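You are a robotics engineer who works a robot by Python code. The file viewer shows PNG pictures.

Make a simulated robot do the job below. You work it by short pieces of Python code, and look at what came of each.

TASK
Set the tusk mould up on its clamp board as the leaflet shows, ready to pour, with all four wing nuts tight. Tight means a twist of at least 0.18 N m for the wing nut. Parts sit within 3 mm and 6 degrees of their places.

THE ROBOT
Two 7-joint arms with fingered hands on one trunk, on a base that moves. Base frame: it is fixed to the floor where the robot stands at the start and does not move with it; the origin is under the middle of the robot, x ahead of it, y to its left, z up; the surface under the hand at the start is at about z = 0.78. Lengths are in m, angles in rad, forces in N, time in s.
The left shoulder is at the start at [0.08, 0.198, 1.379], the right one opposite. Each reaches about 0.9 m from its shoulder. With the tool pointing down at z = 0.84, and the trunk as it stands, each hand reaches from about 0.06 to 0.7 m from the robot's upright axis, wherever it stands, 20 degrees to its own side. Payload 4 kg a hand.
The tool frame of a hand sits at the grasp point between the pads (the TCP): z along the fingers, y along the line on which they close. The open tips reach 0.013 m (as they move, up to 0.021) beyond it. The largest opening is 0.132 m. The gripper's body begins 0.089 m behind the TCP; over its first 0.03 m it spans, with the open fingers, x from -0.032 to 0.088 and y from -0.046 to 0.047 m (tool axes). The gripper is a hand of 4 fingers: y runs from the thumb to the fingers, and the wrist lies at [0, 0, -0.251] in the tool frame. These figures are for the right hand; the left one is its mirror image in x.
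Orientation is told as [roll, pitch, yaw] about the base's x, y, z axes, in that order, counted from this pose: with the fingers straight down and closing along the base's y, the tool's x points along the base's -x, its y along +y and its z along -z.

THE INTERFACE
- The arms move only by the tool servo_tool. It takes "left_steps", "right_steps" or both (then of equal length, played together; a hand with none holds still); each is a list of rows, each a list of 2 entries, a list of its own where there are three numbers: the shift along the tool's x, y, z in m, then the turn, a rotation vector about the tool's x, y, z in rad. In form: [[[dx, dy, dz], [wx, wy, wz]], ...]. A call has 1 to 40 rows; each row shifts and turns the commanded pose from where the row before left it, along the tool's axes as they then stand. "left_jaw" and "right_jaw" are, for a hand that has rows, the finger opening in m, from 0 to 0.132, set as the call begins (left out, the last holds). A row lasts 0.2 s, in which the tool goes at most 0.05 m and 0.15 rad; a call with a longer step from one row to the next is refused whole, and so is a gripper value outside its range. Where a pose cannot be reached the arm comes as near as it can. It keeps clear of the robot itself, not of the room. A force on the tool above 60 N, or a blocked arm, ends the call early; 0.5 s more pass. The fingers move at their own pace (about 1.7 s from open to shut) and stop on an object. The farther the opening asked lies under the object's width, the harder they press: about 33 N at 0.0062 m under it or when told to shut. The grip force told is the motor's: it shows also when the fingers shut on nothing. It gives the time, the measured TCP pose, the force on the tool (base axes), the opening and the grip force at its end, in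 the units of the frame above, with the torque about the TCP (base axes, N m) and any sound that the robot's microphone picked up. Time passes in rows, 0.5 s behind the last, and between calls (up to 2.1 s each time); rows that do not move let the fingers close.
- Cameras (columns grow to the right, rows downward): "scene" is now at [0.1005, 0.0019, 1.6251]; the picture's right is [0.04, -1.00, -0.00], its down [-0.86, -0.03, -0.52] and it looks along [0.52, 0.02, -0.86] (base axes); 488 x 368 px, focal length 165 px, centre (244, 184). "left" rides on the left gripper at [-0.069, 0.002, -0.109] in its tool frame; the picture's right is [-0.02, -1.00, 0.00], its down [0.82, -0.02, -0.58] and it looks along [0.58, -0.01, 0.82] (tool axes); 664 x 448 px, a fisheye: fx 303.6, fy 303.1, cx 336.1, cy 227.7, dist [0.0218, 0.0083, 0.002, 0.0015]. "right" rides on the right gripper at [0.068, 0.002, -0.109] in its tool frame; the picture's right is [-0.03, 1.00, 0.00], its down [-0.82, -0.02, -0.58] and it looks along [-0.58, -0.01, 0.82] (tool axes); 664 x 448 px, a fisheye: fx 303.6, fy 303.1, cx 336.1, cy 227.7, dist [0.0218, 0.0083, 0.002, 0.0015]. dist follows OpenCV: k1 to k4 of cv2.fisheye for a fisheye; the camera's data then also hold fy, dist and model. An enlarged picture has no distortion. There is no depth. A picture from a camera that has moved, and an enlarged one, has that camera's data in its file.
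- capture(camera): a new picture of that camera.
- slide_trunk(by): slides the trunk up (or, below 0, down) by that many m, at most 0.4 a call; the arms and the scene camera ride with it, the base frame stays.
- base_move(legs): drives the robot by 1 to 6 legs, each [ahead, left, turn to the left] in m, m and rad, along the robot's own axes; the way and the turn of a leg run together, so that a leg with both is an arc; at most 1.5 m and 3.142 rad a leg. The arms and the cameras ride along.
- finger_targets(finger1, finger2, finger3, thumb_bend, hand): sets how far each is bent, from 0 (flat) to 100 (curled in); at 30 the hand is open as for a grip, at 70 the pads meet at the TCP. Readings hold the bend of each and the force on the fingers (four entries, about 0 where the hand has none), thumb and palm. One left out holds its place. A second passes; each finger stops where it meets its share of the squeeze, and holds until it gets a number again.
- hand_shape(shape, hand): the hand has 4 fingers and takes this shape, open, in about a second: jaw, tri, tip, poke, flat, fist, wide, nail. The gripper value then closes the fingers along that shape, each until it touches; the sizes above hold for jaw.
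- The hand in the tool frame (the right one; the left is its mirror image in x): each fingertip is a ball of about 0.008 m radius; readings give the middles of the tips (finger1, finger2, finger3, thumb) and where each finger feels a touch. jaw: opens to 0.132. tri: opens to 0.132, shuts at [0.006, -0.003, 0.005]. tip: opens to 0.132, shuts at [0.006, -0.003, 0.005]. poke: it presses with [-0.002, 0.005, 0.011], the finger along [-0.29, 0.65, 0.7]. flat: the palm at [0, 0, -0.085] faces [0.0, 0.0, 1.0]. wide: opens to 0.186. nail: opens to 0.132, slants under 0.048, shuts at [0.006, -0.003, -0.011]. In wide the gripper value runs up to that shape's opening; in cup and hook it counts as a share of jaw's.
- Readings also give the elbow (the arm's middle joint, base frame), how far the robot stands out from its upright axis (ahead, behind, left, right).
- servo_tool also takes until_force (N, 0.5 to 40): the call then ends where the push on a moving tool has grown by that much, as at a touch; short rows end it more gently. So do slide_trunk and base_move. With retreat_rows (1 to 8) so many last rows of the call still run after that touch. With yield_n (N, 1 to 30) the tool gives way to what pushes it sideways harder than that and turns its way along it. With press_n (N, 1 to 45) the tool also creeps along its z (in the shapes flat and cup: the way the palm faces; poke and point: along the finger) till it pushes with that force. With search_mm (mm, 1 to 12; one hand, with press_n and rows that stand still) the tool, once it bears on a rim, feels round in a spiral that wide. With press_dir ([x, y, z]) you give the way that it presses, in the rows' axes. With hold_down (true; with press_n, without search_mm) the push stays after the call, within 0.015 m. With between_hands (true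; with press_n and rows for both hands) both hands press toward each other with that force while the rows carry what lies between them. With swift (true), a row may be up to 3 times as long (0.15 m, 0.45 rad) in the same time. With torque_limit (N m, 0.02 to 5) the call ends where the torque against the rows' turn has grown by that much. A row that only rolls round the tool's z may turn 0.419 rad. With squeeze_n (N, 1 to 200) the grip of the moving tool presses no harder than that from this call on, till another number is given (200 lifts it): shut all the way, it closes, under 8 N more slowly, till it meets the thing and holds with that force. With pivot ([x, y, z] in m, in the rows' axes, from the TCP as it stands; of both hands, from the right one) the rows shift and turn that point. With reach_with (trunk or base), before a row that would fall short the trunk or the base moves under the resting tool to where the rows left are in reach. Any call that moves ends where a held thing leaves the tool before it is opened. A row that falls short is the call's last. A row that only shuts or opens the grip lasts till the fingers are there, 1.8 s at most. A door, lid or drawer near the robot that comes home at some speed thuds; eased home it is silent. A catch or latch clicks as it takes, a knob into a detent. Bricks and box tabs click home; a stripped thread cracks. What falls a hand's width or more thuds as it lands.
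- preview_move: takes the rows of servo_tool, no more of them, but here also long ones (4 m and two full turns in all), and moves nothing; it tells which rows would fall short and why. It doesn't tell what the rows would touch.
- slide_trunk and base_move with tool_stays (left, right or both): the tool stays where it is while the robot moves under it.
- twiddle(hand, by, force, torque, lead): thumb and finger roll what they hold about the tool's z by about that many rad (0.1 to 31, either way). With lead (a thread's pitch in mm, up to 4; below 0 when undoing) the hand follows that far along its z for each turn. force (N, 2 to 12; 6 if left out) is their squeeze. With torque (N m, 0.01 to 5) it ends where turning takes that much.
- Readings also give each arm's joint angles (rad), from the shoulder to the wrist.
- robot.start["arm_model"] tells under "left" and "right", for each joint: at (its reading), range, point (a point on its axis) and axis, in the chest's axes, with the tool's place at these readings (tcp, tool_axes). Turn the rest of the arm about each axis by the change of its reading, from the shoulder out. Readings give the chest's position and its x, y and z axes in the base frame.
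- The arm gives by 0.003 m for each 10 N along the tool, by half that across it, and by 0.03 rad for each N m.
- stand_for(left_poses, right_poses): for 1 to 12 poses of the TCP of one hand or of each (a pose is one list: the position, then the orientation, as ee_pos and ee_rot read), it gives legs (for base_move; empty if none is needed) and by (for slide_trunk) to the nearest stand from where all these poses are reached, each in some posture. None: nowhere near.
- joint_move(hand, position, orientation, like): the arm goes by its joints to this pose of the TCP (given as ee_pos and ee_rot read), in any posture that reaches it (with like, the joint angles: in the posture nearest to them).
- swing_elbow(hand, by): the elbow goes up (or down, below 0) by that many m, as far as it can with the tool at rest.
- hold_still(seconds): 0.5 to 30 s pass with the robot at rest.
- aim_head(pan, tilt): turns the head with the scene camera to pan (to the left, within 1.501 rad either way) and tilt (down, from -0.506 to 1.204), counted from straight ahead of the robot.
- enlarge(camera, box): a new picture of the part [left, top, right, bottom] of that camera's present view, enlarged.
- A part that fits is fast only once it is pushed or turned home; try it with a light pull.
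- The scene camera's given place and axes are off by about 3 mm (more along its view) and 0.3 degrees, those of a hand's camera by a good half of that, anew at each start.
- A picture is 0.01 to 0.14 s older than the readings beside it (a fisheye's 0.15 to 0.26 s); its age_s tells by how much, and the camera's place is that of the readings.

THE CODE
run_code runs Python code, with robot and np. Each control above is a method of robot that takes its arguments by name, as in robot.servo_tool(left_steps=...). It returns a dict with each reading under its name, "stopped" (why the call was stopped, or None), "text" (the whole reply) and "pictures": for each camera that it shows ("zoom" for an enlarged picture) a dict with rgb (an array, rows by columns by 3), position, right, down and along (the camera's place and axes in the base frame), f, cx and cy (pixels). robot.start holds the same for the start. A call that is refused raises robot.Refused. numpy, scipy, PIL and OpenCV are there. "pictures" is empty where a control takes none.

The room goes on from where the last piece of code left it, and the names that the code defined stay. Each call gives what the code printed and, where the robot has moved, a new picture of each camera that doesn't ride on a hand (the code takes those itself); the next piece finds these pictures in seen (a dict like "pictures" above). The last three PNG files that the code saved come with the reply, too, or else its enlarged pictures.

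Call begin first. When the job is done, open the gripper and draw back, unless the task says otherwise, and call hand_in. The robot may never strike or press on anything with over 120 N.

Request:
begin()

```text
The code runs in /workdir/runs/start0.
time: 0.0
left_ee_pos: [0.376, 0.0965, 1.0408]
left_ee_rot: [-0.001, -0.003, -0.001]
left_ft_force: [-0.3, -0.1, 0.6]
left_wrist_torque: [0.01, 0.03, -0.02]
left_grip_width: 0.1319
left_grasp_force: 0.0
left_shape: jaw
left_bend: [30.0, 30.0, 30.0, 30.0]
left_finger forces: [0.1, 0.1, 0.0, 0.1, 0.0, 0.0]
left_fingertips: [[-0.0182, 0.0736, 0.0047], [0.0177, 0.0743, 0.0051], [0.0181, -0.0738, 0.0053], [-0.0173, -0.0735, 0.0056]]
left_joint angles: [-0.325, -0.833, 1.662, 1.236, 1.847, 2.861, -2.541]
left_elbow: [0.1043, 0.1877, 1.1742]
right_ee_pos: [0.4806, -0.3306, 1.0397]
right_ee_rot: [-0.001, 0.0, 0.0]
right_ft_force: [0.0, 0.6, -0.3]
right_wrist_torque: [-0.04, 0.01, 0.01]
right_grip_width: 0.1318
right_grasp_force: 0.0
right_shape: jaw
right_bend: [30.0, 30.0, 30.0, 30.0]
right_finger forces: [0.0, 0.0, 0.0, 0.0, 0.0, 0.0]
right_fingertips: [[0.0179, 0.0744, 0.0045], [-0.0169, 0.0743, 0.0049], [-0.018, -0.074, 0.0052], [0.0177, -0.0742, 0.005]]
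right_joint angles: [0.323, -0.204, 1.363, 0.904, 1.847, 2.861, -0.047]
right_elbow: [0.2084, -0.2405, 1.1807]
trunk travel left (down, up): [-0.789, 0.051]
robot x, y, heading: [0.0012, 0.0007, -0.001]
stands out: [0.528, 0.275, 0.306, 0.414]
chest position: [0.0025, -0.0015, 1.3794]
chest axes: [[1.0, 0.0, -0.0016], [0.0, 1.0, 0.0005], [0.0016, -0.0005, 1.0]]
head pan, tilt: [0.04, 1.026]
at 0 s; pictures: scene
```

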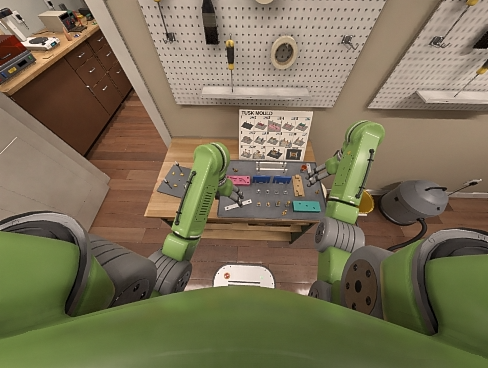

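```python
from PIL import Image
import numpy as np
def save(p,name,scale=1):
    im=Image.fromarray(p['rgb'])
    if scale!=1: im=im.resize((int(im.width*scale),int(im.height*scale)),Image.LANCZOS)
    im.save(name)
r=robot.enlarge(camera='scene',box=[232,103,318,168]); p=r['pictures']['zoom']; print(p['rgb'].shape, p['f']); save(p,'a.png')
r=robot.enlarge(camera='scene',box=[140,130,340,240]); save(r['pictures']['zoom'],'b.png')
r=robot.enlarge(camera='scene',box=[215,150,325,230]); save(r['pictures']['zoom'],'c.png')
print(robot.start.keys())
print(robot.start['arm_model'])
```

```text
(368, 488, 3) 932.3
dict_keys(['stopped', 'text', 'time', 'left_ee_pos', 'left_ee_rot', 'left_ft_force', 'left_wrist_torque', 'left_grip_width', 'left_grasp_force', 'left_shape', 'left_bend', 'left_finger forces', 'left_fingertips', 'left_joint angles', 'left_elbow', 'right_ee_pos', 'right_ee_rot', 'right_ft_force', 'right_wrist_torque', 'right_grip_width', 'right_grasp_force', 'right_shape', 'right_bend', 'right_finger forces', 'right_fingertips', 'right_joint angles', 'right_elbow', 'trunk travel left (down, up)', 'robot x, y, heading', 'stands out', 'chest position', 'chest axes', 'head pan, tilt', 'pictures', 'arm_model'])
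{'left': {'at': [-0.32463, -0.83252, 1.66086, 1.23657, 1.84726, 2.86025, -2.5412], 'range': [[-1.8675, 1.8675], [-1.15192, 2.16421], [-0.45379, 1.65806], [0.03491, 2.56563], [-2.86234, 2.86234], [-2.86234, 2.86234], [-3.00197, 3.00197]], 'point': [[0.0777, 0.1983, 0.1002], [0.0778, 0.1982, 0.0002], [-0.0397, 0.2378, -0.1131], [0.1008, 0.1905, -0.1998], [0.1984, 0.1576, -0.1851], [0.3714, 0.0994, -0.0864], [0.3718, 0.0993, -0.1564]], 'axis': [[-0.0016, 0.0005, 1.0], [-0.3189, -0.9478, 0.0], [-0.3189, -0.9478, 0.0], [-0.3189, -0.9478, 0.0], [-0.8337, 0.2805, -0.4756], [-0.7172, 0.4906, 0.4949], [-0.0058, 0.0023, 1.0]], 'slides': [False, False, False, False, False, False, False], 'tcp': [0.3729, 0.0988, -0.3377], 'tool_axes': [[-1.0, 0.0004, -0.0058], [0.0004, 1.0, -0.0023], [0.0058, -0.0023, -1.0]]}, 'right': {'at': [0.32289, -0.20455, 1.36293, 0.90373, 1.84708, 2.86059, -0.04677], 'range': [[-1.8675, 1.8675], [-1.15192, 2.16421], [-0.45379, 1.65806], [0.03491, 2.56563], [-2.86234, 2.86234], [-2.86234, 2.86234], [-3.00197, 3.00197]], 'point': [[0.0777, -0.1968, 0.1004], [0.0778, -0.1969, 0.0004], [0.0457, -0.1861, -0.1641], [0.2054, -0.2395, -0.1982], [0.3031, -0.2722, -0.1837], [0.4765, -0.3302, -0.0856], [0.4767, -0.3303, -0.1556]], 'axis': [[0.0016, -0.0005, -1.0], [-0.3173, -0.9483, 0.0], [-0.3173, -0.9483, 0.0], [-0.3173, -0.9483, 0.0], [0.8354, -0.2796, 0.4732], [0.8666, -0.0409, -0.4973], [0.0033, -0.0004, -1.0]], 'slides': [False, False, False, False, False, False, False], 'tcp': [0.4773, -0.3303, -0.3369], 'tool_axes': [[-1.0, 0.0002, -0.0033], [0.0002, 1.0, -0.0004], [0.0033, -0.0004, -1.0]]}}
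at 0 s; pictures: a.png, b.png, c.png
```

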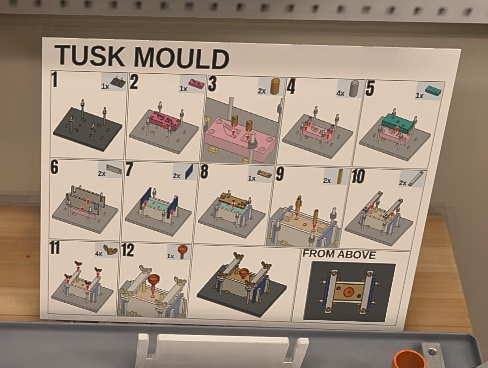

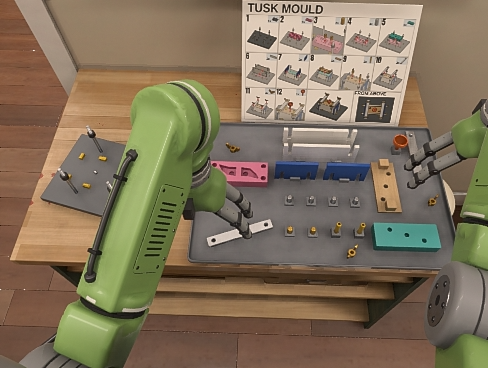

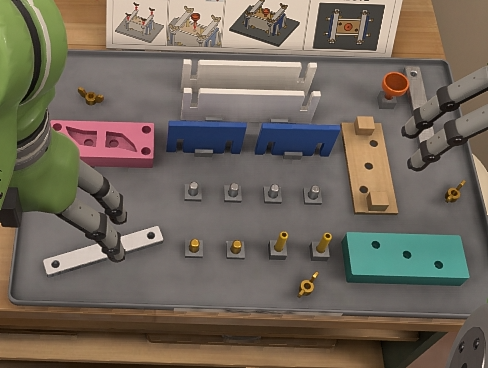

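```python
r=robot.capture(camera='left'); pl=r['pictures']['left']; save(pl,'a.png')
r=robot.capture(camera='right'); pr=r['pictures']['right']; save(pr,'b.png')
print({k:v for k,v in pl.items() if k!='rgb'})
print({k:v for k,v in pr.items() if k!='rgb'})
print({k:v for k,v in robot.start['pictures']['scene'].items() if k!='rgb'})
r=robot.enlarge(camera='scene',box=[232,103,318,168]); p=r['pictures']['zoom']; save(p,'c.png',2.5)
print({k:v for k,v in p.items() if k!='rgb'})
```

```text
{'position': array([0.4437, 0.1007, 1.1509]), 'right': array([ 0.0251, -0.9997,  0.002 ]), 'down': array([-0.8176, -0.0194,  0.5755]), 'along': array([-0.5753, -0.0161, -0.8178]), 'f': 303.6, 'cx': 336.1, 'cy': 227.7, 'fy': 303.1, 'dist': array([0.0218, 0.0083, 0.002 , 0.0015]), 'model': 'fisheye', 'age_s': 0.171}
{'position': array([ 0.4109, -0.3303,  1.1484]), 'right': array([2.480e-02, 9.997e-01, 2.000e-04]), 'down': array([ 0.8162, -0.0204,  0.5773]), 'along': array([ 0.5772, -0.0141, -0.8165]), 'f': 303.6, 'cx': 336.1, 'cy': 227.7, 'fy': 303.1, 'dist': array([0.0218, 0.0083, 0.002 , 0.0015]), 'model': 'fisheye', 'age_s': 0.2}
{'position': array([0.1005, 0.0019, 1.6251]), 'right': array([ 3.970e-02, -9.992e-01, -6.000e-04]), 'down': array([-0.8559, -0.0337, -0.516 ]), 'along': array([ 0.5156,  0.021 , -0.8566]), 'f': 164.7, 'cx': 244.0, 'cy': 184.0, 'age_s': 0.034}
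{'position': array([0.1005, 0.0019, 1.6251]), 'right': array([ 3.970e-02, -9.992e-01, -6.000e-04]), 'down': array([-0.8559, -0.0337, -0.516 ]), 'along': array([ 0.5156,  0.021 , -0.8566]), 'f': 932.3, 'cx': 68.5, 'cy': 458.6, 'age_s': 0.034}
at 0 s; pictures: a.png, b.png, c.png
```

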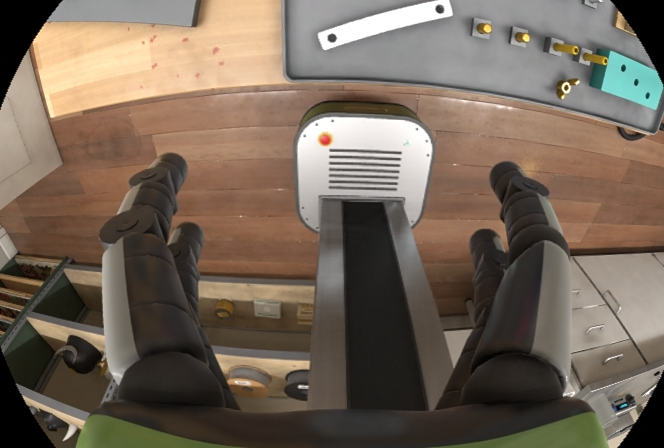

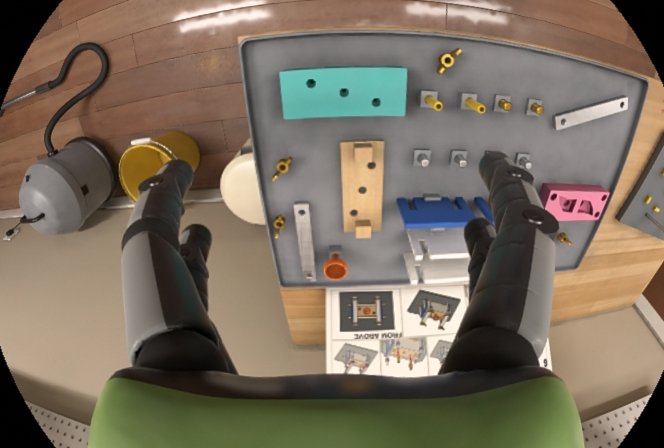

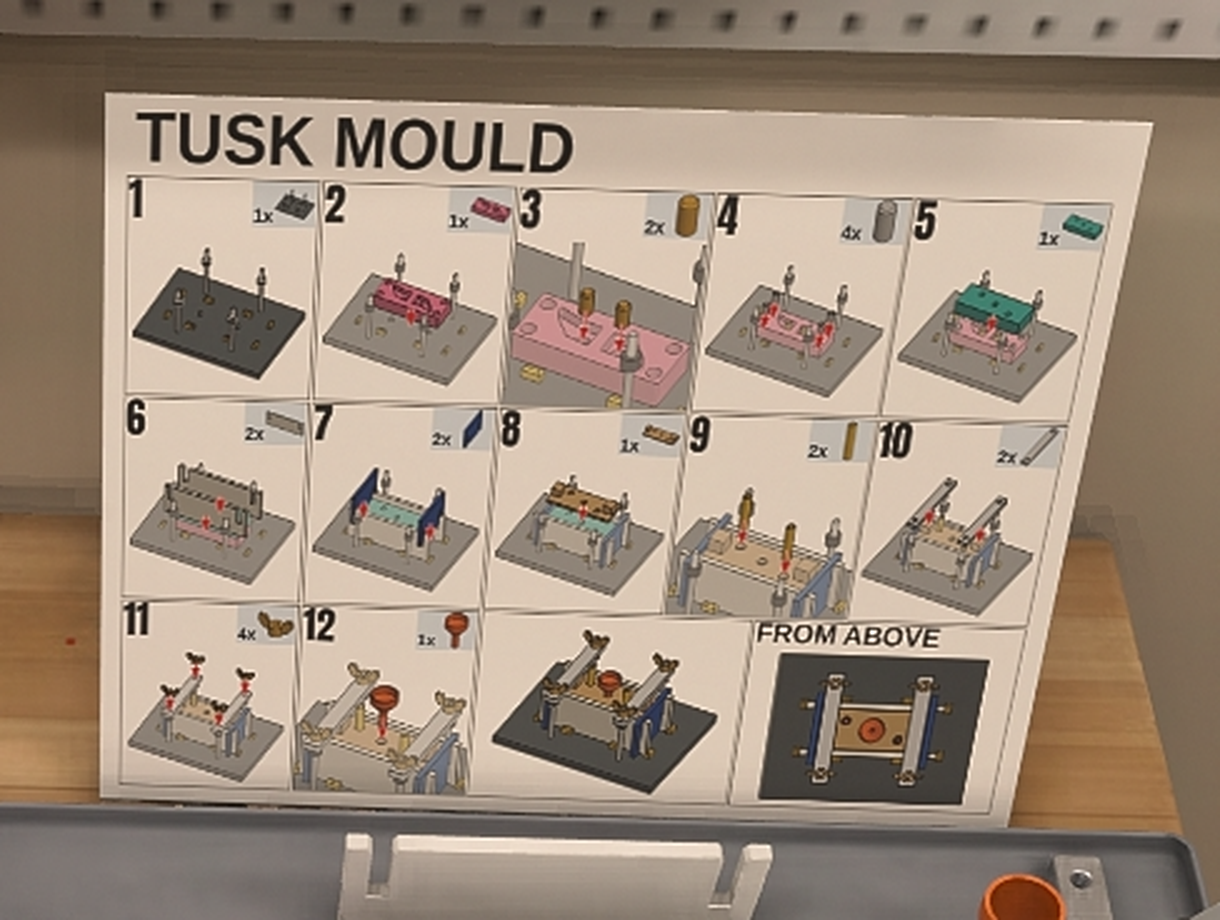

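```python
import cv2, time, json
from scipy.spatial.transform import Rotation as Rot, Slerp
np.set_printoptions(precision=4,suppress=True,linewidth=160)
R0=np.diag([-1.,1,-1])
def rpy2R(rpy): return Rot.from_euler('xyz',rpy).as_matrix()@R0
def R2rpy(R): return Rot.from_matrix(R@R0.T).as_euler('xyz')
def Ryaw(y,pitch=0,roll=0): return rpy2R([roll,pitch,y])
S={'r':robot.start}
def upd(r):
    if 'right_ee_pos' in r: S['r']=r
    return r
def pos(h): return np.array(S['r'][h+'_ee_pos'],float)
def rot(h): return rpy2R(S['r'][h+'_ee_rot'])
def brief(h,r=None):
    r=r or S['r']
    print(h,'t',r['time'],'p',np.array(r[h+'_ee_pos']),'rpy',np.array(r[h+'_ee_rot']),'F',r[h+'_ft_force'],'T',r[h+'_wrist_torque'],'w',r[h+'_grip_width'],'g',r[h+'_grasp_force'],'stop',r['stopped'])
def ray(c,u,v):
    x=(u-c['cx'])/c['f']; y=(v-c['cy'])/c.get('fy',c['f'])
    if c.get('model')=='fisheye':
        td=np.hypot(x,y); k=c['dist']; t=td
        for _ in range(20):
            t=td/(1+k[0]*t**2+k[1]*t**4+k[2]*t**6+k[3]*t**8)
        s=np.sin(t)/max(td,1e-12); d=np.array([x*s,y*s,np.cos(t)])
    else: d=np.array([x,y,1.])
    d=d[0]*c['right']+d[1]*c['down']+d[2]*c['along']
    return d/np.linalg.norm(d)
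def onz(c,u,v,z):
    d=ray(c,u,v); return c['position']+d*(z-c['position'][2])/d[2]
def proj(c,P):
    P=np.asarray(P,float); q=P-c['position']
    x=q@c['right']; y=q@c['down']; z=q@c['along']
    if c.get('model')=='fisheye':
        r=np.hypot(x,y); t=np.arctan2(r,z); k=c['dist']
        td=t*(1+k[0]*t**2+k[1]*t**4+k[2]*t**6+k[3]*t**8); s=td/np.maximum(r,1e-12)
        return np.stack([c['cx']+c['f']*x*s,c['cy']+c['fy']*y*s],-1)
    return np.stack([c['cx']+c['f']*x/z,c['cy']+c.get('fy',c['f'])*y/z],-1)
def tri(obs):
    A=np.zeros((3,3));b=np.zeros(3);L=[]
    for c,u,v in obs:
        d=ray(c,u,v);M=np.eye(3)-np.outer(d,d);A+=M;b+=M@c['position'];L.append((M,c['position']))
    P=np.linalg.solve(A,b)
    return P,[round(float(np.linalg.norm(M@(P-o))*1000),2) for M,o in L]
def cap(cam): return robot.capture(camera=cam)['pictures'][cam]
def zoom(cam,box): return robot.enlarge(camera=cam,box=[int(round(b)) for b in box])['pictures']['zoom']
sc=robot.start['pictures']['scene']
for n,(u,v) in dict(leafBL=(239.5,160),leafBR=(303,162),tableBL=(144,216),tableTL=(172,138),trayBL=(217,218),trayBR=(325,220),boardL=(157,191),boardT=(174,164)).items():
    print(n,onz(sc,u,v,0.78))
for n,(u,v) in dict(teal=(344,92),wood=(362,190),pink=(575,202),funnel=(335,268),wn=(447,60)).items():
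    print(n,onz(pr,u,v,0.79))
```

```text
leafBL [0.7919 0.0594 0.78  ]
leafBR [ 0.7914 -0.3547  0.78  ]
tableBL [0.3878 0.5507 0.78  ]
tableTL [0.9754 0.5563 0.78  ]
trayBL [0.3922 0.158  0.78  ]
trayBR [ 0.4038 -0.4145  0.78  ]
boardL [0.5415 0.5286 0.78  ]
boardT [0.7422 0.4808 0.78  ]
teal [ 0.4726 -0.3226  0.79  ]
wood [ 0.6033 -0.3003  0.79  ]
pink [0.6214 0.0652 0.79  ]
funnel [ 0.7436 -0.3402  0.79  ]
wn [ 0.4301 -0.2027  0.79  ]
at 0 s; pictures: none, as the robot has not moved
```

```python
def rows_path(p0,R0_,poses):
    rows=[];p=p0;R=R0_
    for p1,R1 in poses:
        rows.append([list(map(float,R.T@(p1-p))),list(map(float,Rot.from_matrix(R.T@R1).as_rotvec()))]);p=p1;R=R1
    return rows
def interp(p0,Ra,p1,Rb,step=0.035,ang=0.13,ease=True,nmin=1):
    rv=Rot.from_matrix(Ra.T@Rb).as_rotvec()
    n=max(nmin,int(np.ceil(np.linalg.norm(p1-p0)/step)),int(np.ceil(np.linalg.norm(rv)/ang)))
    return [(p0+(p1-p0)*(i/n),Ra@Rot.from_rotvec(rv*i/n).as_matrix()) for i in range(1,n+1)]
ZR=[[0,0,0],[0,0,0]]
def servo(h,rows,jaw=None,**kw):
    a={h+'_steps':rows}
    if jaw is not None: a[h+'_jaw']=float(jaw)
    return upd(robot.servo_tool(**a,**kw))
def move(h,p=None,R=None,step=0.035,ang=0.13,jaw=None,tail=0,quiet=False,**kw):
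    p0=pos(h);Ra=rot(h)
    p=p0 if p is None else np.array(p,float); R=Ra if R is None else R
    rows=rows_path(p0,Ra,interp(p0,Ra,p,R,step,ang))+[ZR]*tail
    for i in range(0,len(rows),40):
        r=servo(h,rows[i:i+40],jaw=jaw if i==0 else None,**kw)
        if r['stopped']: break
    if not quiet or r['stopped']: brief(h)
    return r
def prev(h,p,R):
    p0=pos(h);Ra=rot(h)
    rows=rows_path(p0,Ra,interp(p0,Ra,np.array(p,float),R,0.1,0.3))
    return robot.preview_move(**{h+'_steps':rows})['text']
print(prev('right',[0.66,-0.15,1.0],Ryaw(0,-0.5)))
print(prev('right',[0.62,-0.15,1.05],Ryaw(0,0)))
print(prev('left',[0.45,0.35,1.05],Ryaw(-1.57,0)))
print(prev('left',[0.45,0.35,1.05],Ryaw(1.57,0)))
print(prev('left',[0.45,0.35,1.05],Ryaw(-3.1,0)))
print(prev('left',[0.45,0.35,1.05],Ryaw(3.1,0)))
print(Ryaw(0,-0.5)[:,2])
```

```text
every row is in reach
right fingertips at the last pose, as now bent (base frame): [[0.646, -0.076, 0.989], [0.677, -0.076, 1.006], [0.677, -0.224, 1.006], [0.646, -0.224, 0.989]]
every row is in reach
right fingertips at the last pose, as now bent (base frame): [[0.601, -0.076, 1.047], [0.637, -0.076, 1.047], [0.637, -0.224, 1.047], [0.601, -0.224, 1.047]]
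left hand would fall short: row 2, 3, 4, 5, 6 (row 2: joint 3, 6, 7 at its end (1 is at the shoulder); short by 0.034 m and 0.192 rad; another posture of the arm reaches the last pose; with reach_with the robot looks for a place from which the rows are in reach)
left fingertips at the last pose, as now bent (base frame): [[0.523, 0.334, 1.045], [0.523, 0.37, 1.045], [0.375, 0.37, 1.045], [0.375, 0.334, 1.045]]
every row is in reach
left fingertips at the last pose, as now bent (base frame): [[0.375, 0.37, 1.045], [0.375, 0.334, 1.045], [0.523, 0.334, 1.045], [0.523, 0.37, 1.045]]
left hand would fall short: row 2, 3, 4, 5, 6, 7, 8, 9, 10, 11 (row 2: joint 3, 6, 7 at its end (1 is at the shoulder); short by 0.016 m and 0.175 rad; another posture of the arm reaches the last pose; with reach_with the robot looks for a place from which the rows are in reach)
left fingertips at the last pose, as now bent (base frame): [[0.434, 0.277, 1.045], [0.47, 0.279, 1.045], [0.464, 0.427, 1.045], [0.428, 0.425, 1.045]]
left hand would fall short: row 7, 8 (row 7: the arm would meet the robot's body; short by 0.02 m and 0.227 rad; another posture of the arm reaches the last pose; with reach_with the robot looks for a place from which the rows are in reach)
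left fingertips at the last pose, as now bent (base frame): [[0.428, 0.279, 1.045], [0.464, 0.277, 1.045], [0.47, 0.425, 1.045], [0.434, 0.427, 1.045]]
[ 0.4794  0.     -0.8776]
at 0 s; pictures: scene
```

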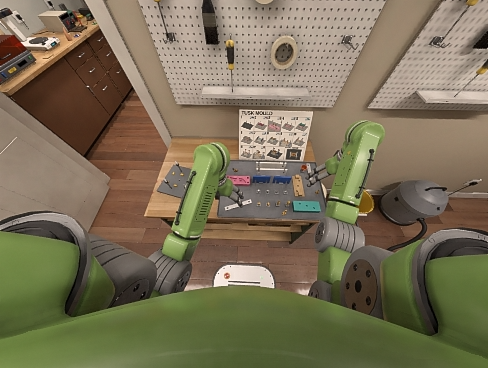

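```python
move('left',[0.47,0.36,1.06],Ryaw(1.57))
move('right',[0.62,-0.15,1.0],Ryaw(0,-0.7))
c=cap('right'); save(c,'a.png',1.5)
cl=cap('left'); save(cl,'b.png',1.5)
```

```text
left t 1.8 p [0.4015 0.1684 1.0438] rpy [-0.01  -0.005  0.418] F [-0.1, -0.4, -0.3] T [0.02, -0.02, 0.01] w 0.1319 g 0.2 stop None
right t 4.3 p [ 0.6194 -0.1518  1.0006] rpy [ 0.002 -0.7    0.001] F [-0.6, 0.5, 0.7] T [-0.01, 0.0, 0.02] w 0.1318 g 0.0 stop None
at 4 s; pictures: scene, a.png, b.png
```

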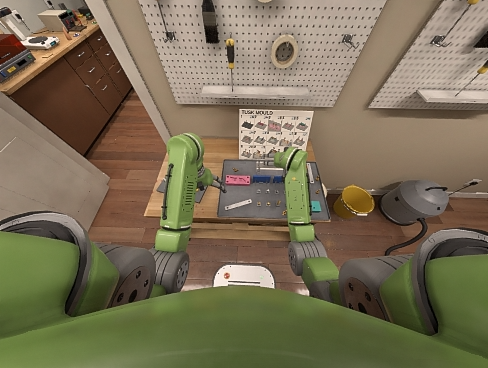

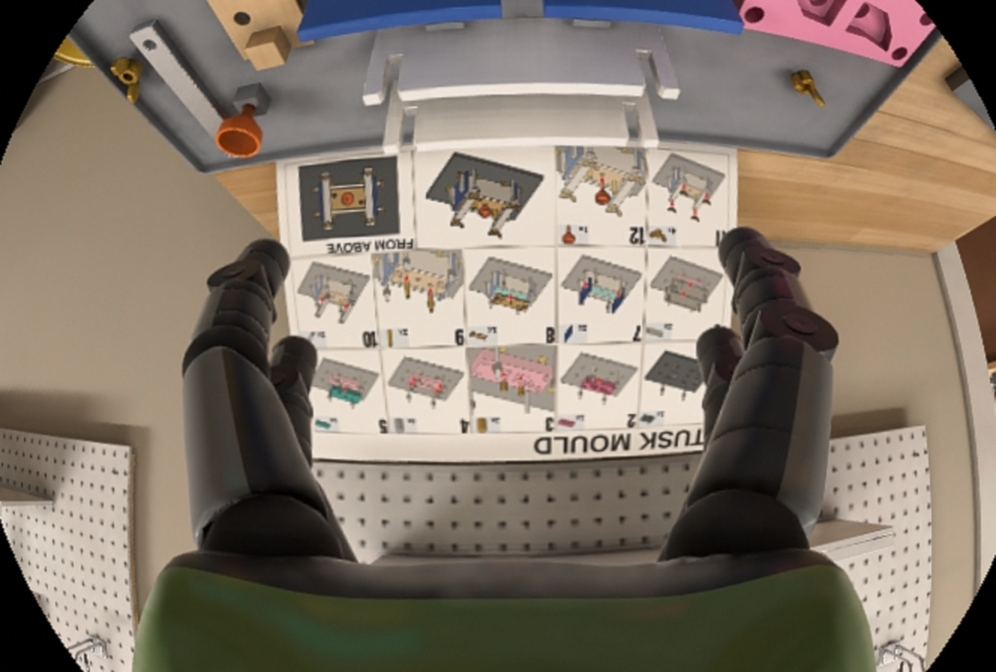

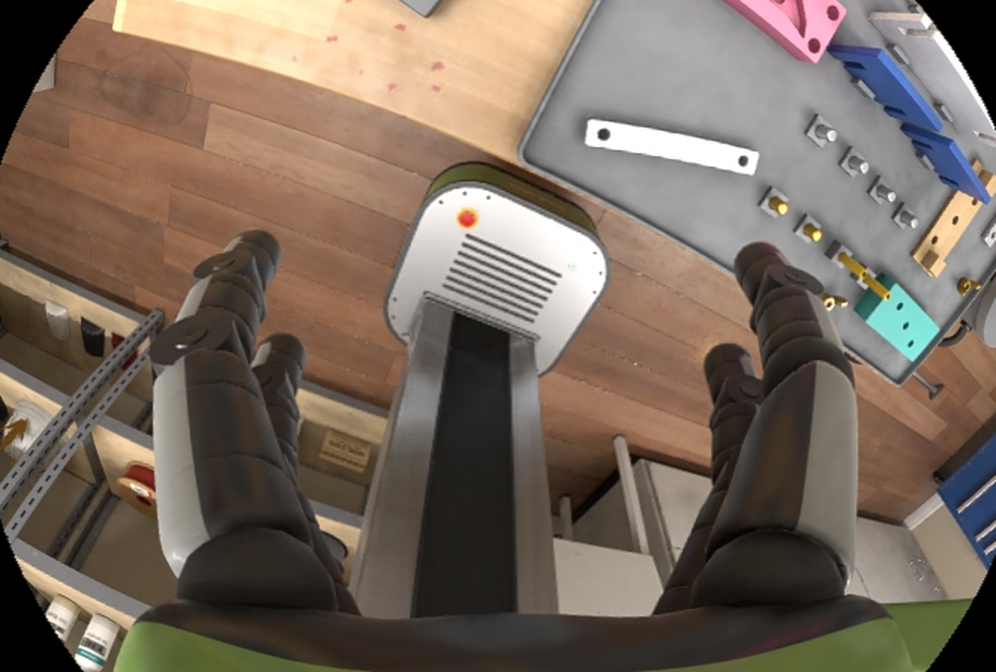

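```python
def saver(p,name,scale=1,k=2):
    im=Image.fromarray(np.rot90(p['rgb'],k).copy())
    if scale!=1: im=im.resize((int(im.width*scale),int(im.height*scale)),Image.LANCZOS)
    im.save(name)
z=zoom('right',[335,215,480,300]); print(z['rgb'].shape); saver(z,'a.png',1.8)
z=zoom('right',[200,215,375,300]); saver(z,'b.png',1.8)
z=zoom('right',[185,90,375,175]); saver(z,'c.png',1.8)
print(S['r']['text'])
print(prev('left',[0.47,0.36,1.06],Ryaw(1.57)))
```

```text
(664, 664, 3)
time: 4.3
left_ee_pos: [0.4008, 0.169, 1.0444]
left_ee_rot: [-0.01, -0.005, 0.418]
left_ft_force: [0.0, -0.3, 0.4]
left_wrist_torque: [0.01, -0.02, 0.01]
left_grip_width: 0.1319
left_grasp_force: 0.2
left_shape: jaw
left_bend: [30.0, 30.0, 30.0, 30.0]
left_finger forces: [0.1, 0.0, 0.1, 0.0, 0.0, 0.0]
left_fingertips: [[-0.0182, 0.0736, 0.0047], [0.0177, 0.0743, 0.0051], [0.0181, -0.0738, 0.0053], [-0.0173, -0.0735, 0.0056]]
left_joint angles: [-0.084, -0.792, 1.677, 1.19, 1.834, 2.88, -2.377]
left_elbow: [0.1132, 0.1957, 1.1808]
right_ee_pos: [0.6194, -0.1518, 1.0006]
right_ee_rot: [0.002, -0.7, 0.001]
right_ft_force: [-0.6, 0.5, 0.7]
right_wrist_torque: [-0.01, 0.0, 0.02]
right_grip_width: 0.1318
right_grasp_force: 0.0
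right_shape: jaw
right_bend: [30.0, 30.0, 30.0, 30.0]
right_finger forces: [0.1, 0.0, 0.0, 0.0, 0.0, 0.0]
right_fingertips: [[0.0179, 0.0744, 0.0045], [-0.0169, 0.0743, 0.0049], [-0.018, -0.074, 0.0052], [0.0177, -0.0742, 0.005]]
right_joint angles: [-0.12, -0.11, 0.611, 1.571, 2.573, 1.644, 1.183]
right_elbow: [0.1726, -0.185, 1.0785]
right joints allow a turn about the tool's z of: [1.745, -4.189]
trunk travel left (down, up): [-0.789, 0.051]
robot x, y, heading: [0.0012, 0.0007, -0.001]
stands out: [0.65, 0.275, 0.275, 0.275]
chest position: [0.0031, 0.0008, 1.3751]
chest axes: [[1.0, 0.0, -0.0017], [0.0, 1.0, -0.0002], [0.0017, 0.0002, 1.0]]
head pan, tilt: [0.04, 1.026]
every row is in reach
left fingertips at the last pose, as now bent (base frame): [[0.395, 0.378, 1.056], [0.395, 0.342, 1.055], [0.543, 0.343, 1.055], [0.543, 0.379, 1.056]]
at 4 s; pictures: scene, a.png, b.png, c.png
```

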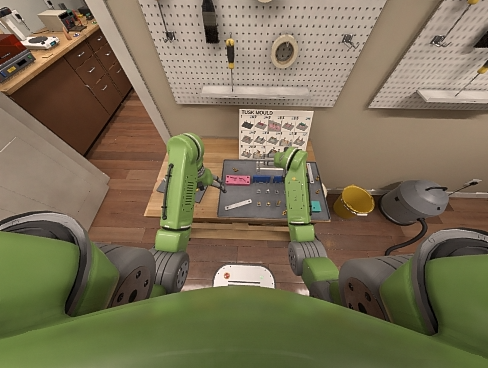

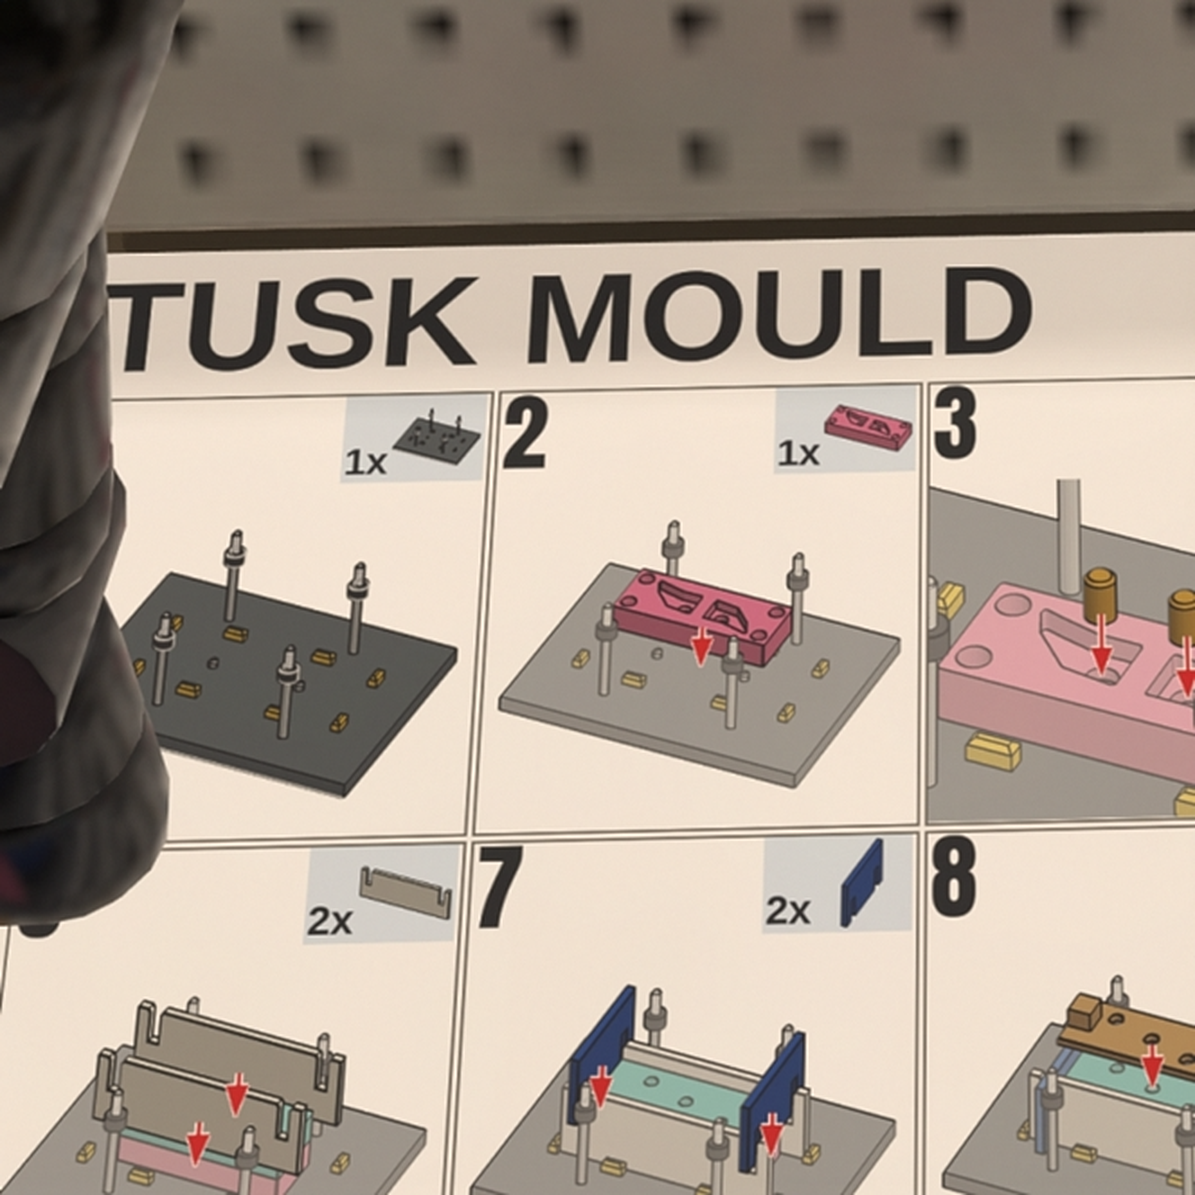

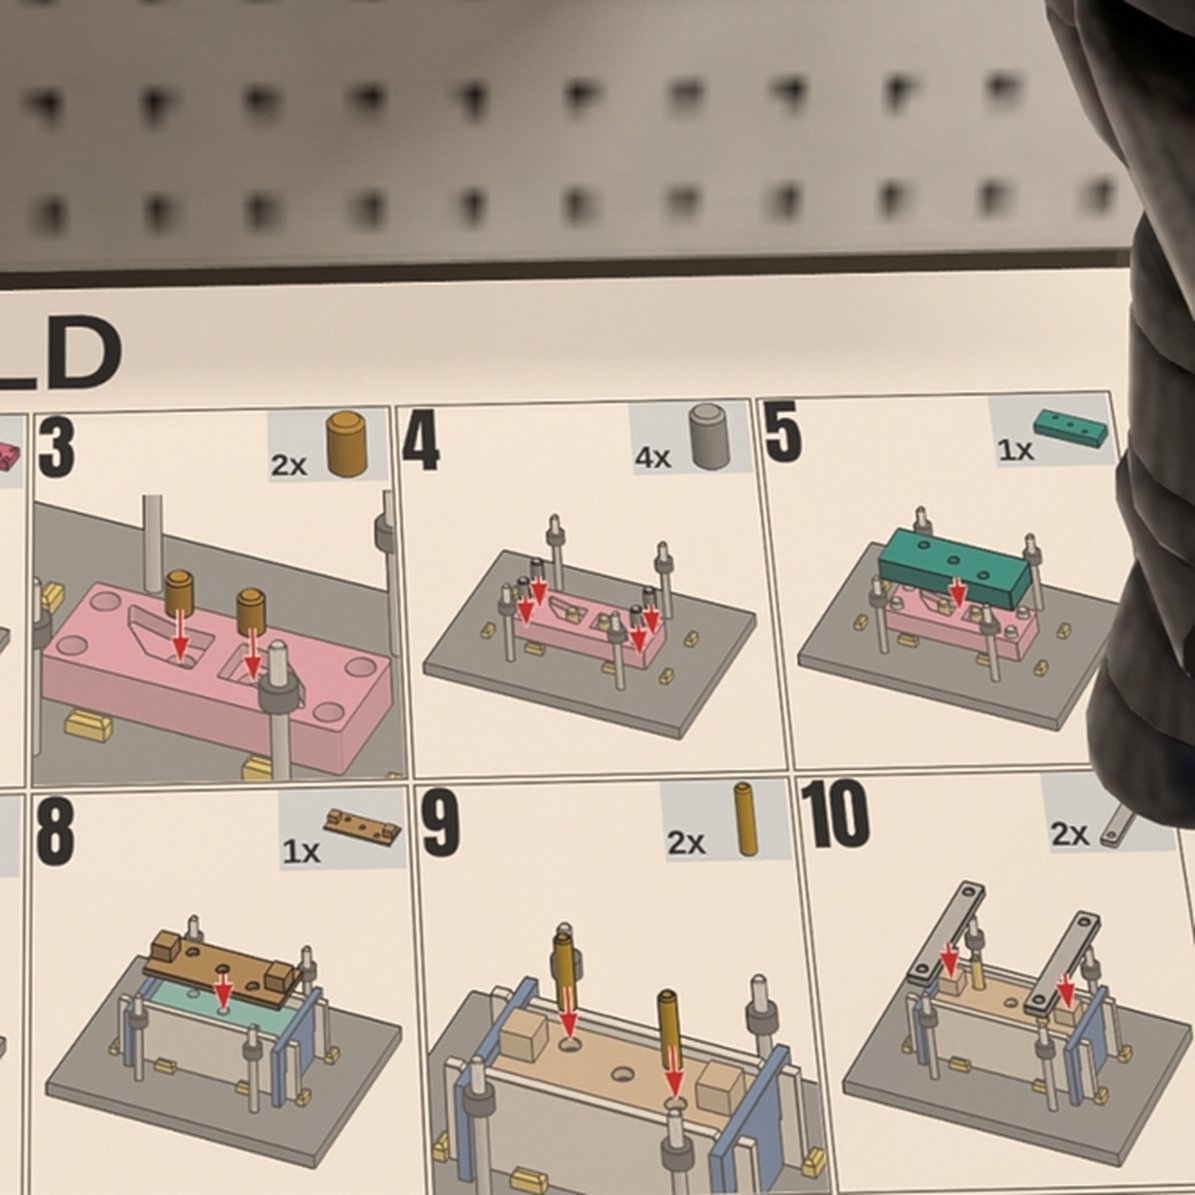

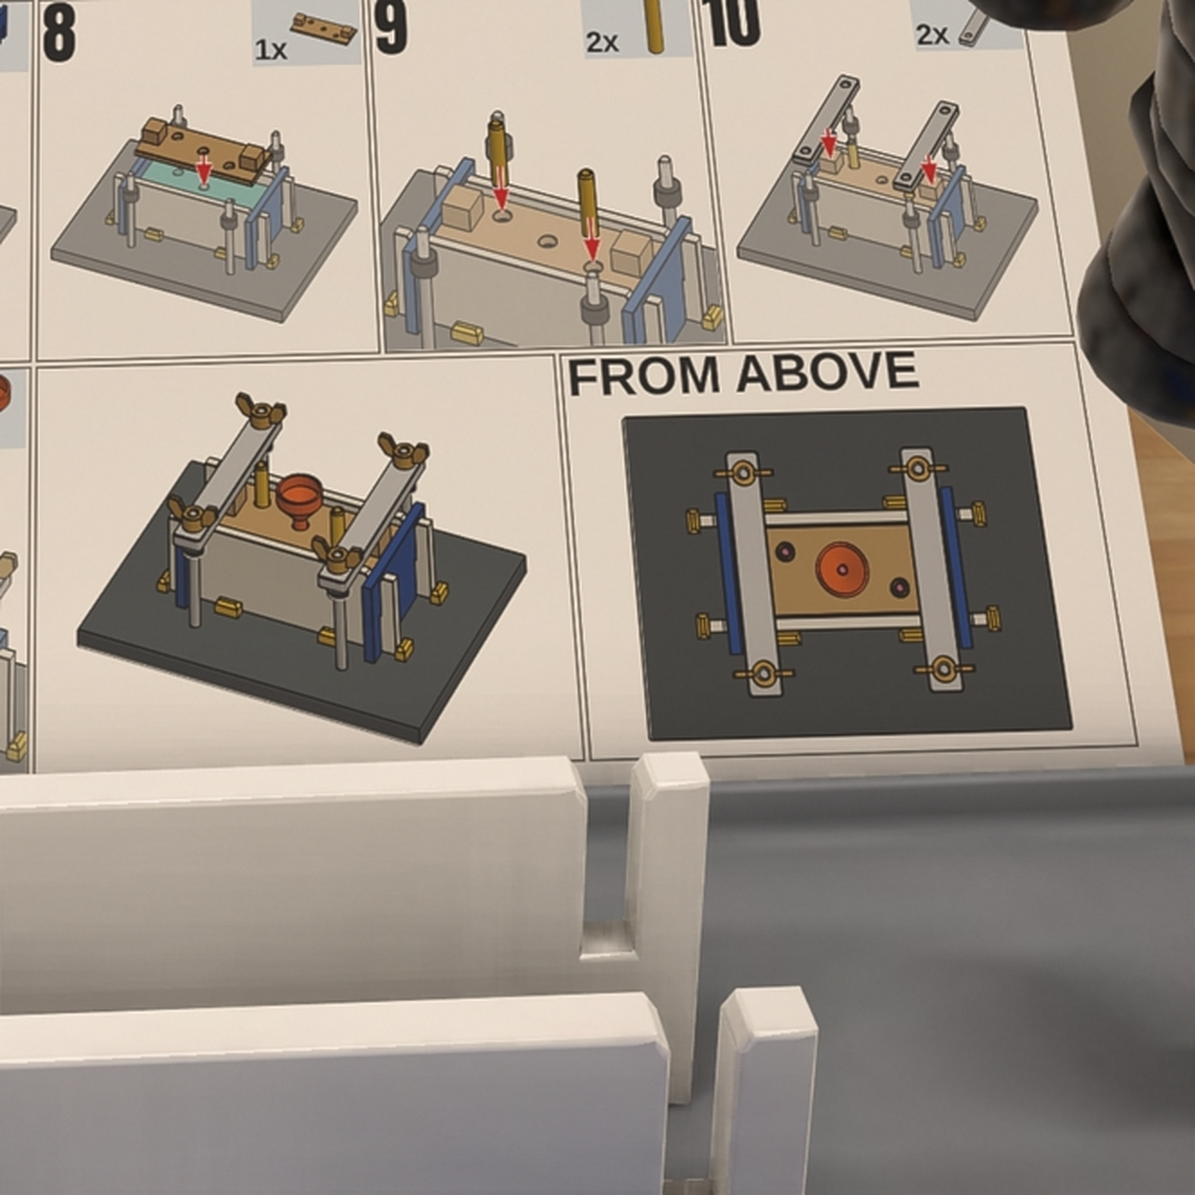

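```python
z=zoom('right',[365,95,495,225]); saver(z,'a.png',1.8)
r=move('left',[0.47,0.36,1.06],Ryaw(1.57)); print(r['text'][-600:])
z=zoom('scene',[140,140,230,215]); save(z,'b.png',2)
```

```text
left t 7.2 p [0.4692 0.3598 1.059 ] rpy [-0.004 -0.005  1.57 ] F [0.2, -0.2, -0.5] T [0.0, 0.02, -0.02] w 0.1319 g 0.1 stop None
1, 0.1, 0.1, 0.0, 0.1]
right_fingertips: [[0.0179, 0.0744, 0.0045], [-0.0169, 0.0743, 0.0049], [-0.018, -0.074, 0.0052], [0.0177, -0.0742, 0.005]]
right_joint angles: [-0.12, -0.112, 0.613, 1.573, 2.573, 1.644, 1.183]
right_elbow: [0.1726, -0.185, 1.0785]
left joints allow a turn about the tool's z of: [1.396, -4.538]
trunk travel left (down, up): [-0.789, 0.051]
robot x, y, heading: [0.0012, 0.0007, -0.001]
stands out: [0.65, 0.275, 0.454, 0.275]
chest position: [0.0032, 0.0008, 1.3754]
chest axes: [[1.0, 0.0, -0.0022], [0.0, 1.0, -0.0006], [0.0022, 0.0006, 1.0]]
head pan, tilt: [0.04, 1.026]
at 7 s; pictures: scene, a.png, b.png
```

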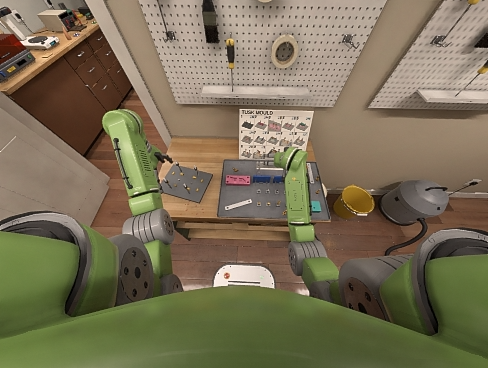

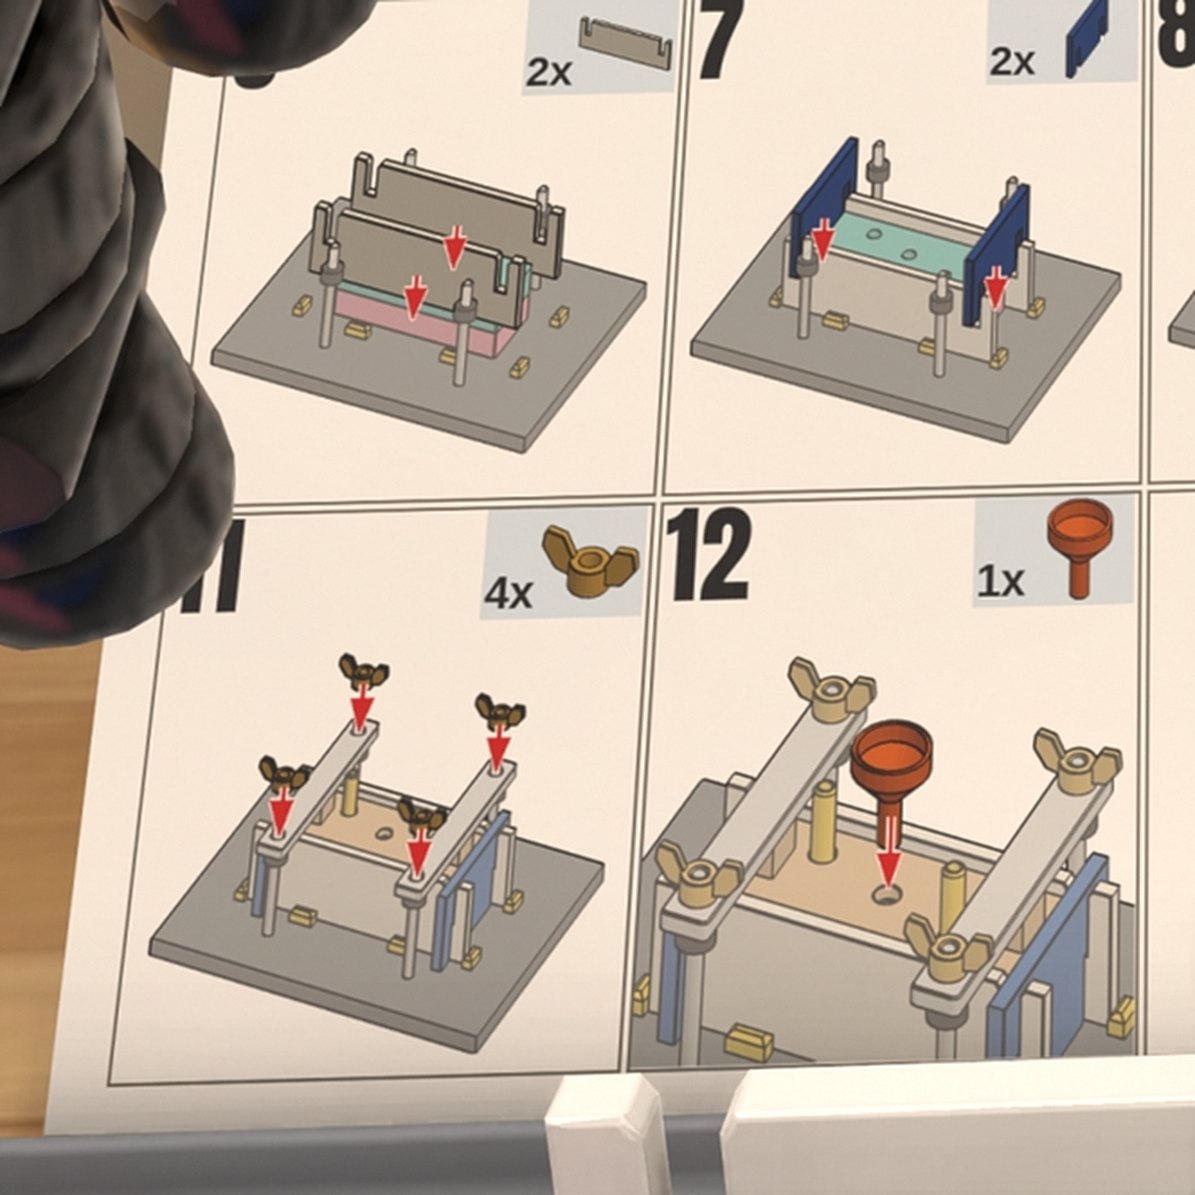

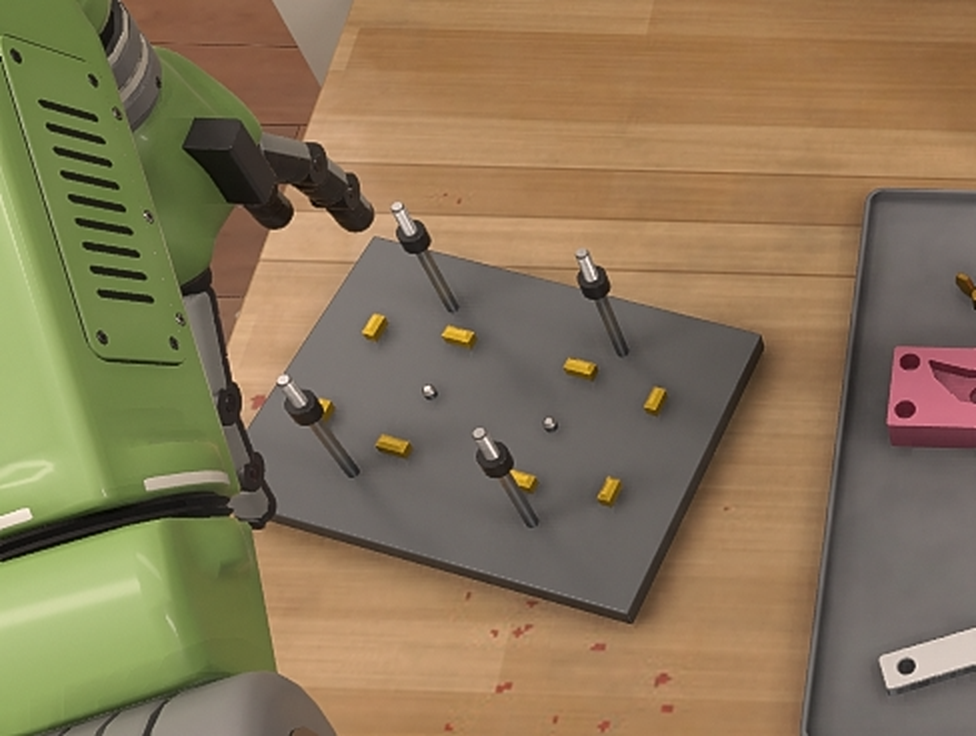

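```python
from PIL import ImageDraw
print({k:v for k,v in z.items() if k!='rgb'})
def zat(cam,P,half=55,c=None):
    c=c or cap(cam); u,v=proj(c,P)
    W,H=(488,368) if cam=='scene' else (664,448)
    u=np.clip(u,half,W-half); v=np.clip(v,half,H-half)
    return zoom(cam,[u-half,v-half,u+half,v+half])
def ortho(c,cx,cy,z,hx,hy,ppm=4,yaw=0.):
    # image: up=+x, left=+y (of frame turned by yaw)
    H=int(2*hx*1000*ppm);W=int(2*hy*1000*ppm)
    a=hx-(np.arange(H)+.5)/ppm/1000; b=hy-(np.arange(W)+.5)/ppm/1000
    A,B=np.meshgrid(a,b,indexing='ij'); cs,sn=np.cos(yaw),np.sin(yaw)
    P=np.stack([cx+cs*A-sn*B,cy+sn*A+cs*B,np.full_like(A,z)],-1)
    uv=proj(c,P).astype(np.float32)-0.5
    return cv2.remap(np.ascontiguousarray(c['rgb']),uv[...,0],uv[...,1],cv2.INTER_CUBIC)
def grid(img,cx,cy,hx,hy,ppm,st=0.02):
    im=Image.fromarray(img).convert('RGB');d=ImageDraw.Draw(im,'RGBA')
    for x in np.arange(np.ceil((cx-hx)/st),np.floor((cx+hx)/st)+1)*st:
        v=(cx+hx-x)*1000*ppm; d.line([(0,v),(im.width,v)],fill=(0,255,0,60)); d.text((2,v),'%.3f'%x,fill=(255,255,0,255))
    for y in np.arange(np.ceil((cy-hy)/st),np.floor((cy+hy)/st)+1)*st:
        u=(cy+hy-y)*1000*ppm; d.line([(u,0),(u,im.height)],fill=(0,255,0,60)); d.text((u+2,2),'%.3f'%y,fill=(255,255,0,255))
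    return im
move('right',[0.55,-0.15,1.0],Ryaw(0,0.3))
c=cap('right'); saver(c,'a.png',1.5)
z=zoom('right',[230,100,430,300]); print({k:v for k,v in z.items() if k!='rgb'})
grid(ortho(c,0.58,-0.13,0.785,0.22,0.33,2),0.58,-0.13,0.22,0.33,2,0.05).save('b.png')
```

```text
{'position': array([0.1015, 0.0038, 1.6215]), 'right': array([ 0.0397, -0.9992,  0.0006]), 'down': array([-0.8562, -0.0343, -0.5154]), 'along': array([ 0.5151,  0.02  , -0.8569]), 'f': 808.0, 'cx': 533.5, 'cy': 215.9, 'age_s': 0.035}
right t 10.0 p [ 0.55   -0.151   0.9992] rpy [-0.003  0.297 -0.004] F [-0.3, 0.0, 0.1] T [0.01, 0.04, 0.0] w 0.1318 g 0.0 stop None
{'position': array([ 0.5163, -0.1479,  1.1246]), 'right': array([ 0.0273,  0.9996, -0.0117]), 'down': array([ 0.9502, -0.0224,  0.3109]), 'along': array([ 0.3105, -0.0196, -0.9504]), 'f': 917.4, 'cx': 353.6, 'cy': 429.2, 'age_s': 0.181}
at 10 s; pictures: scene, a.png, b.png
```

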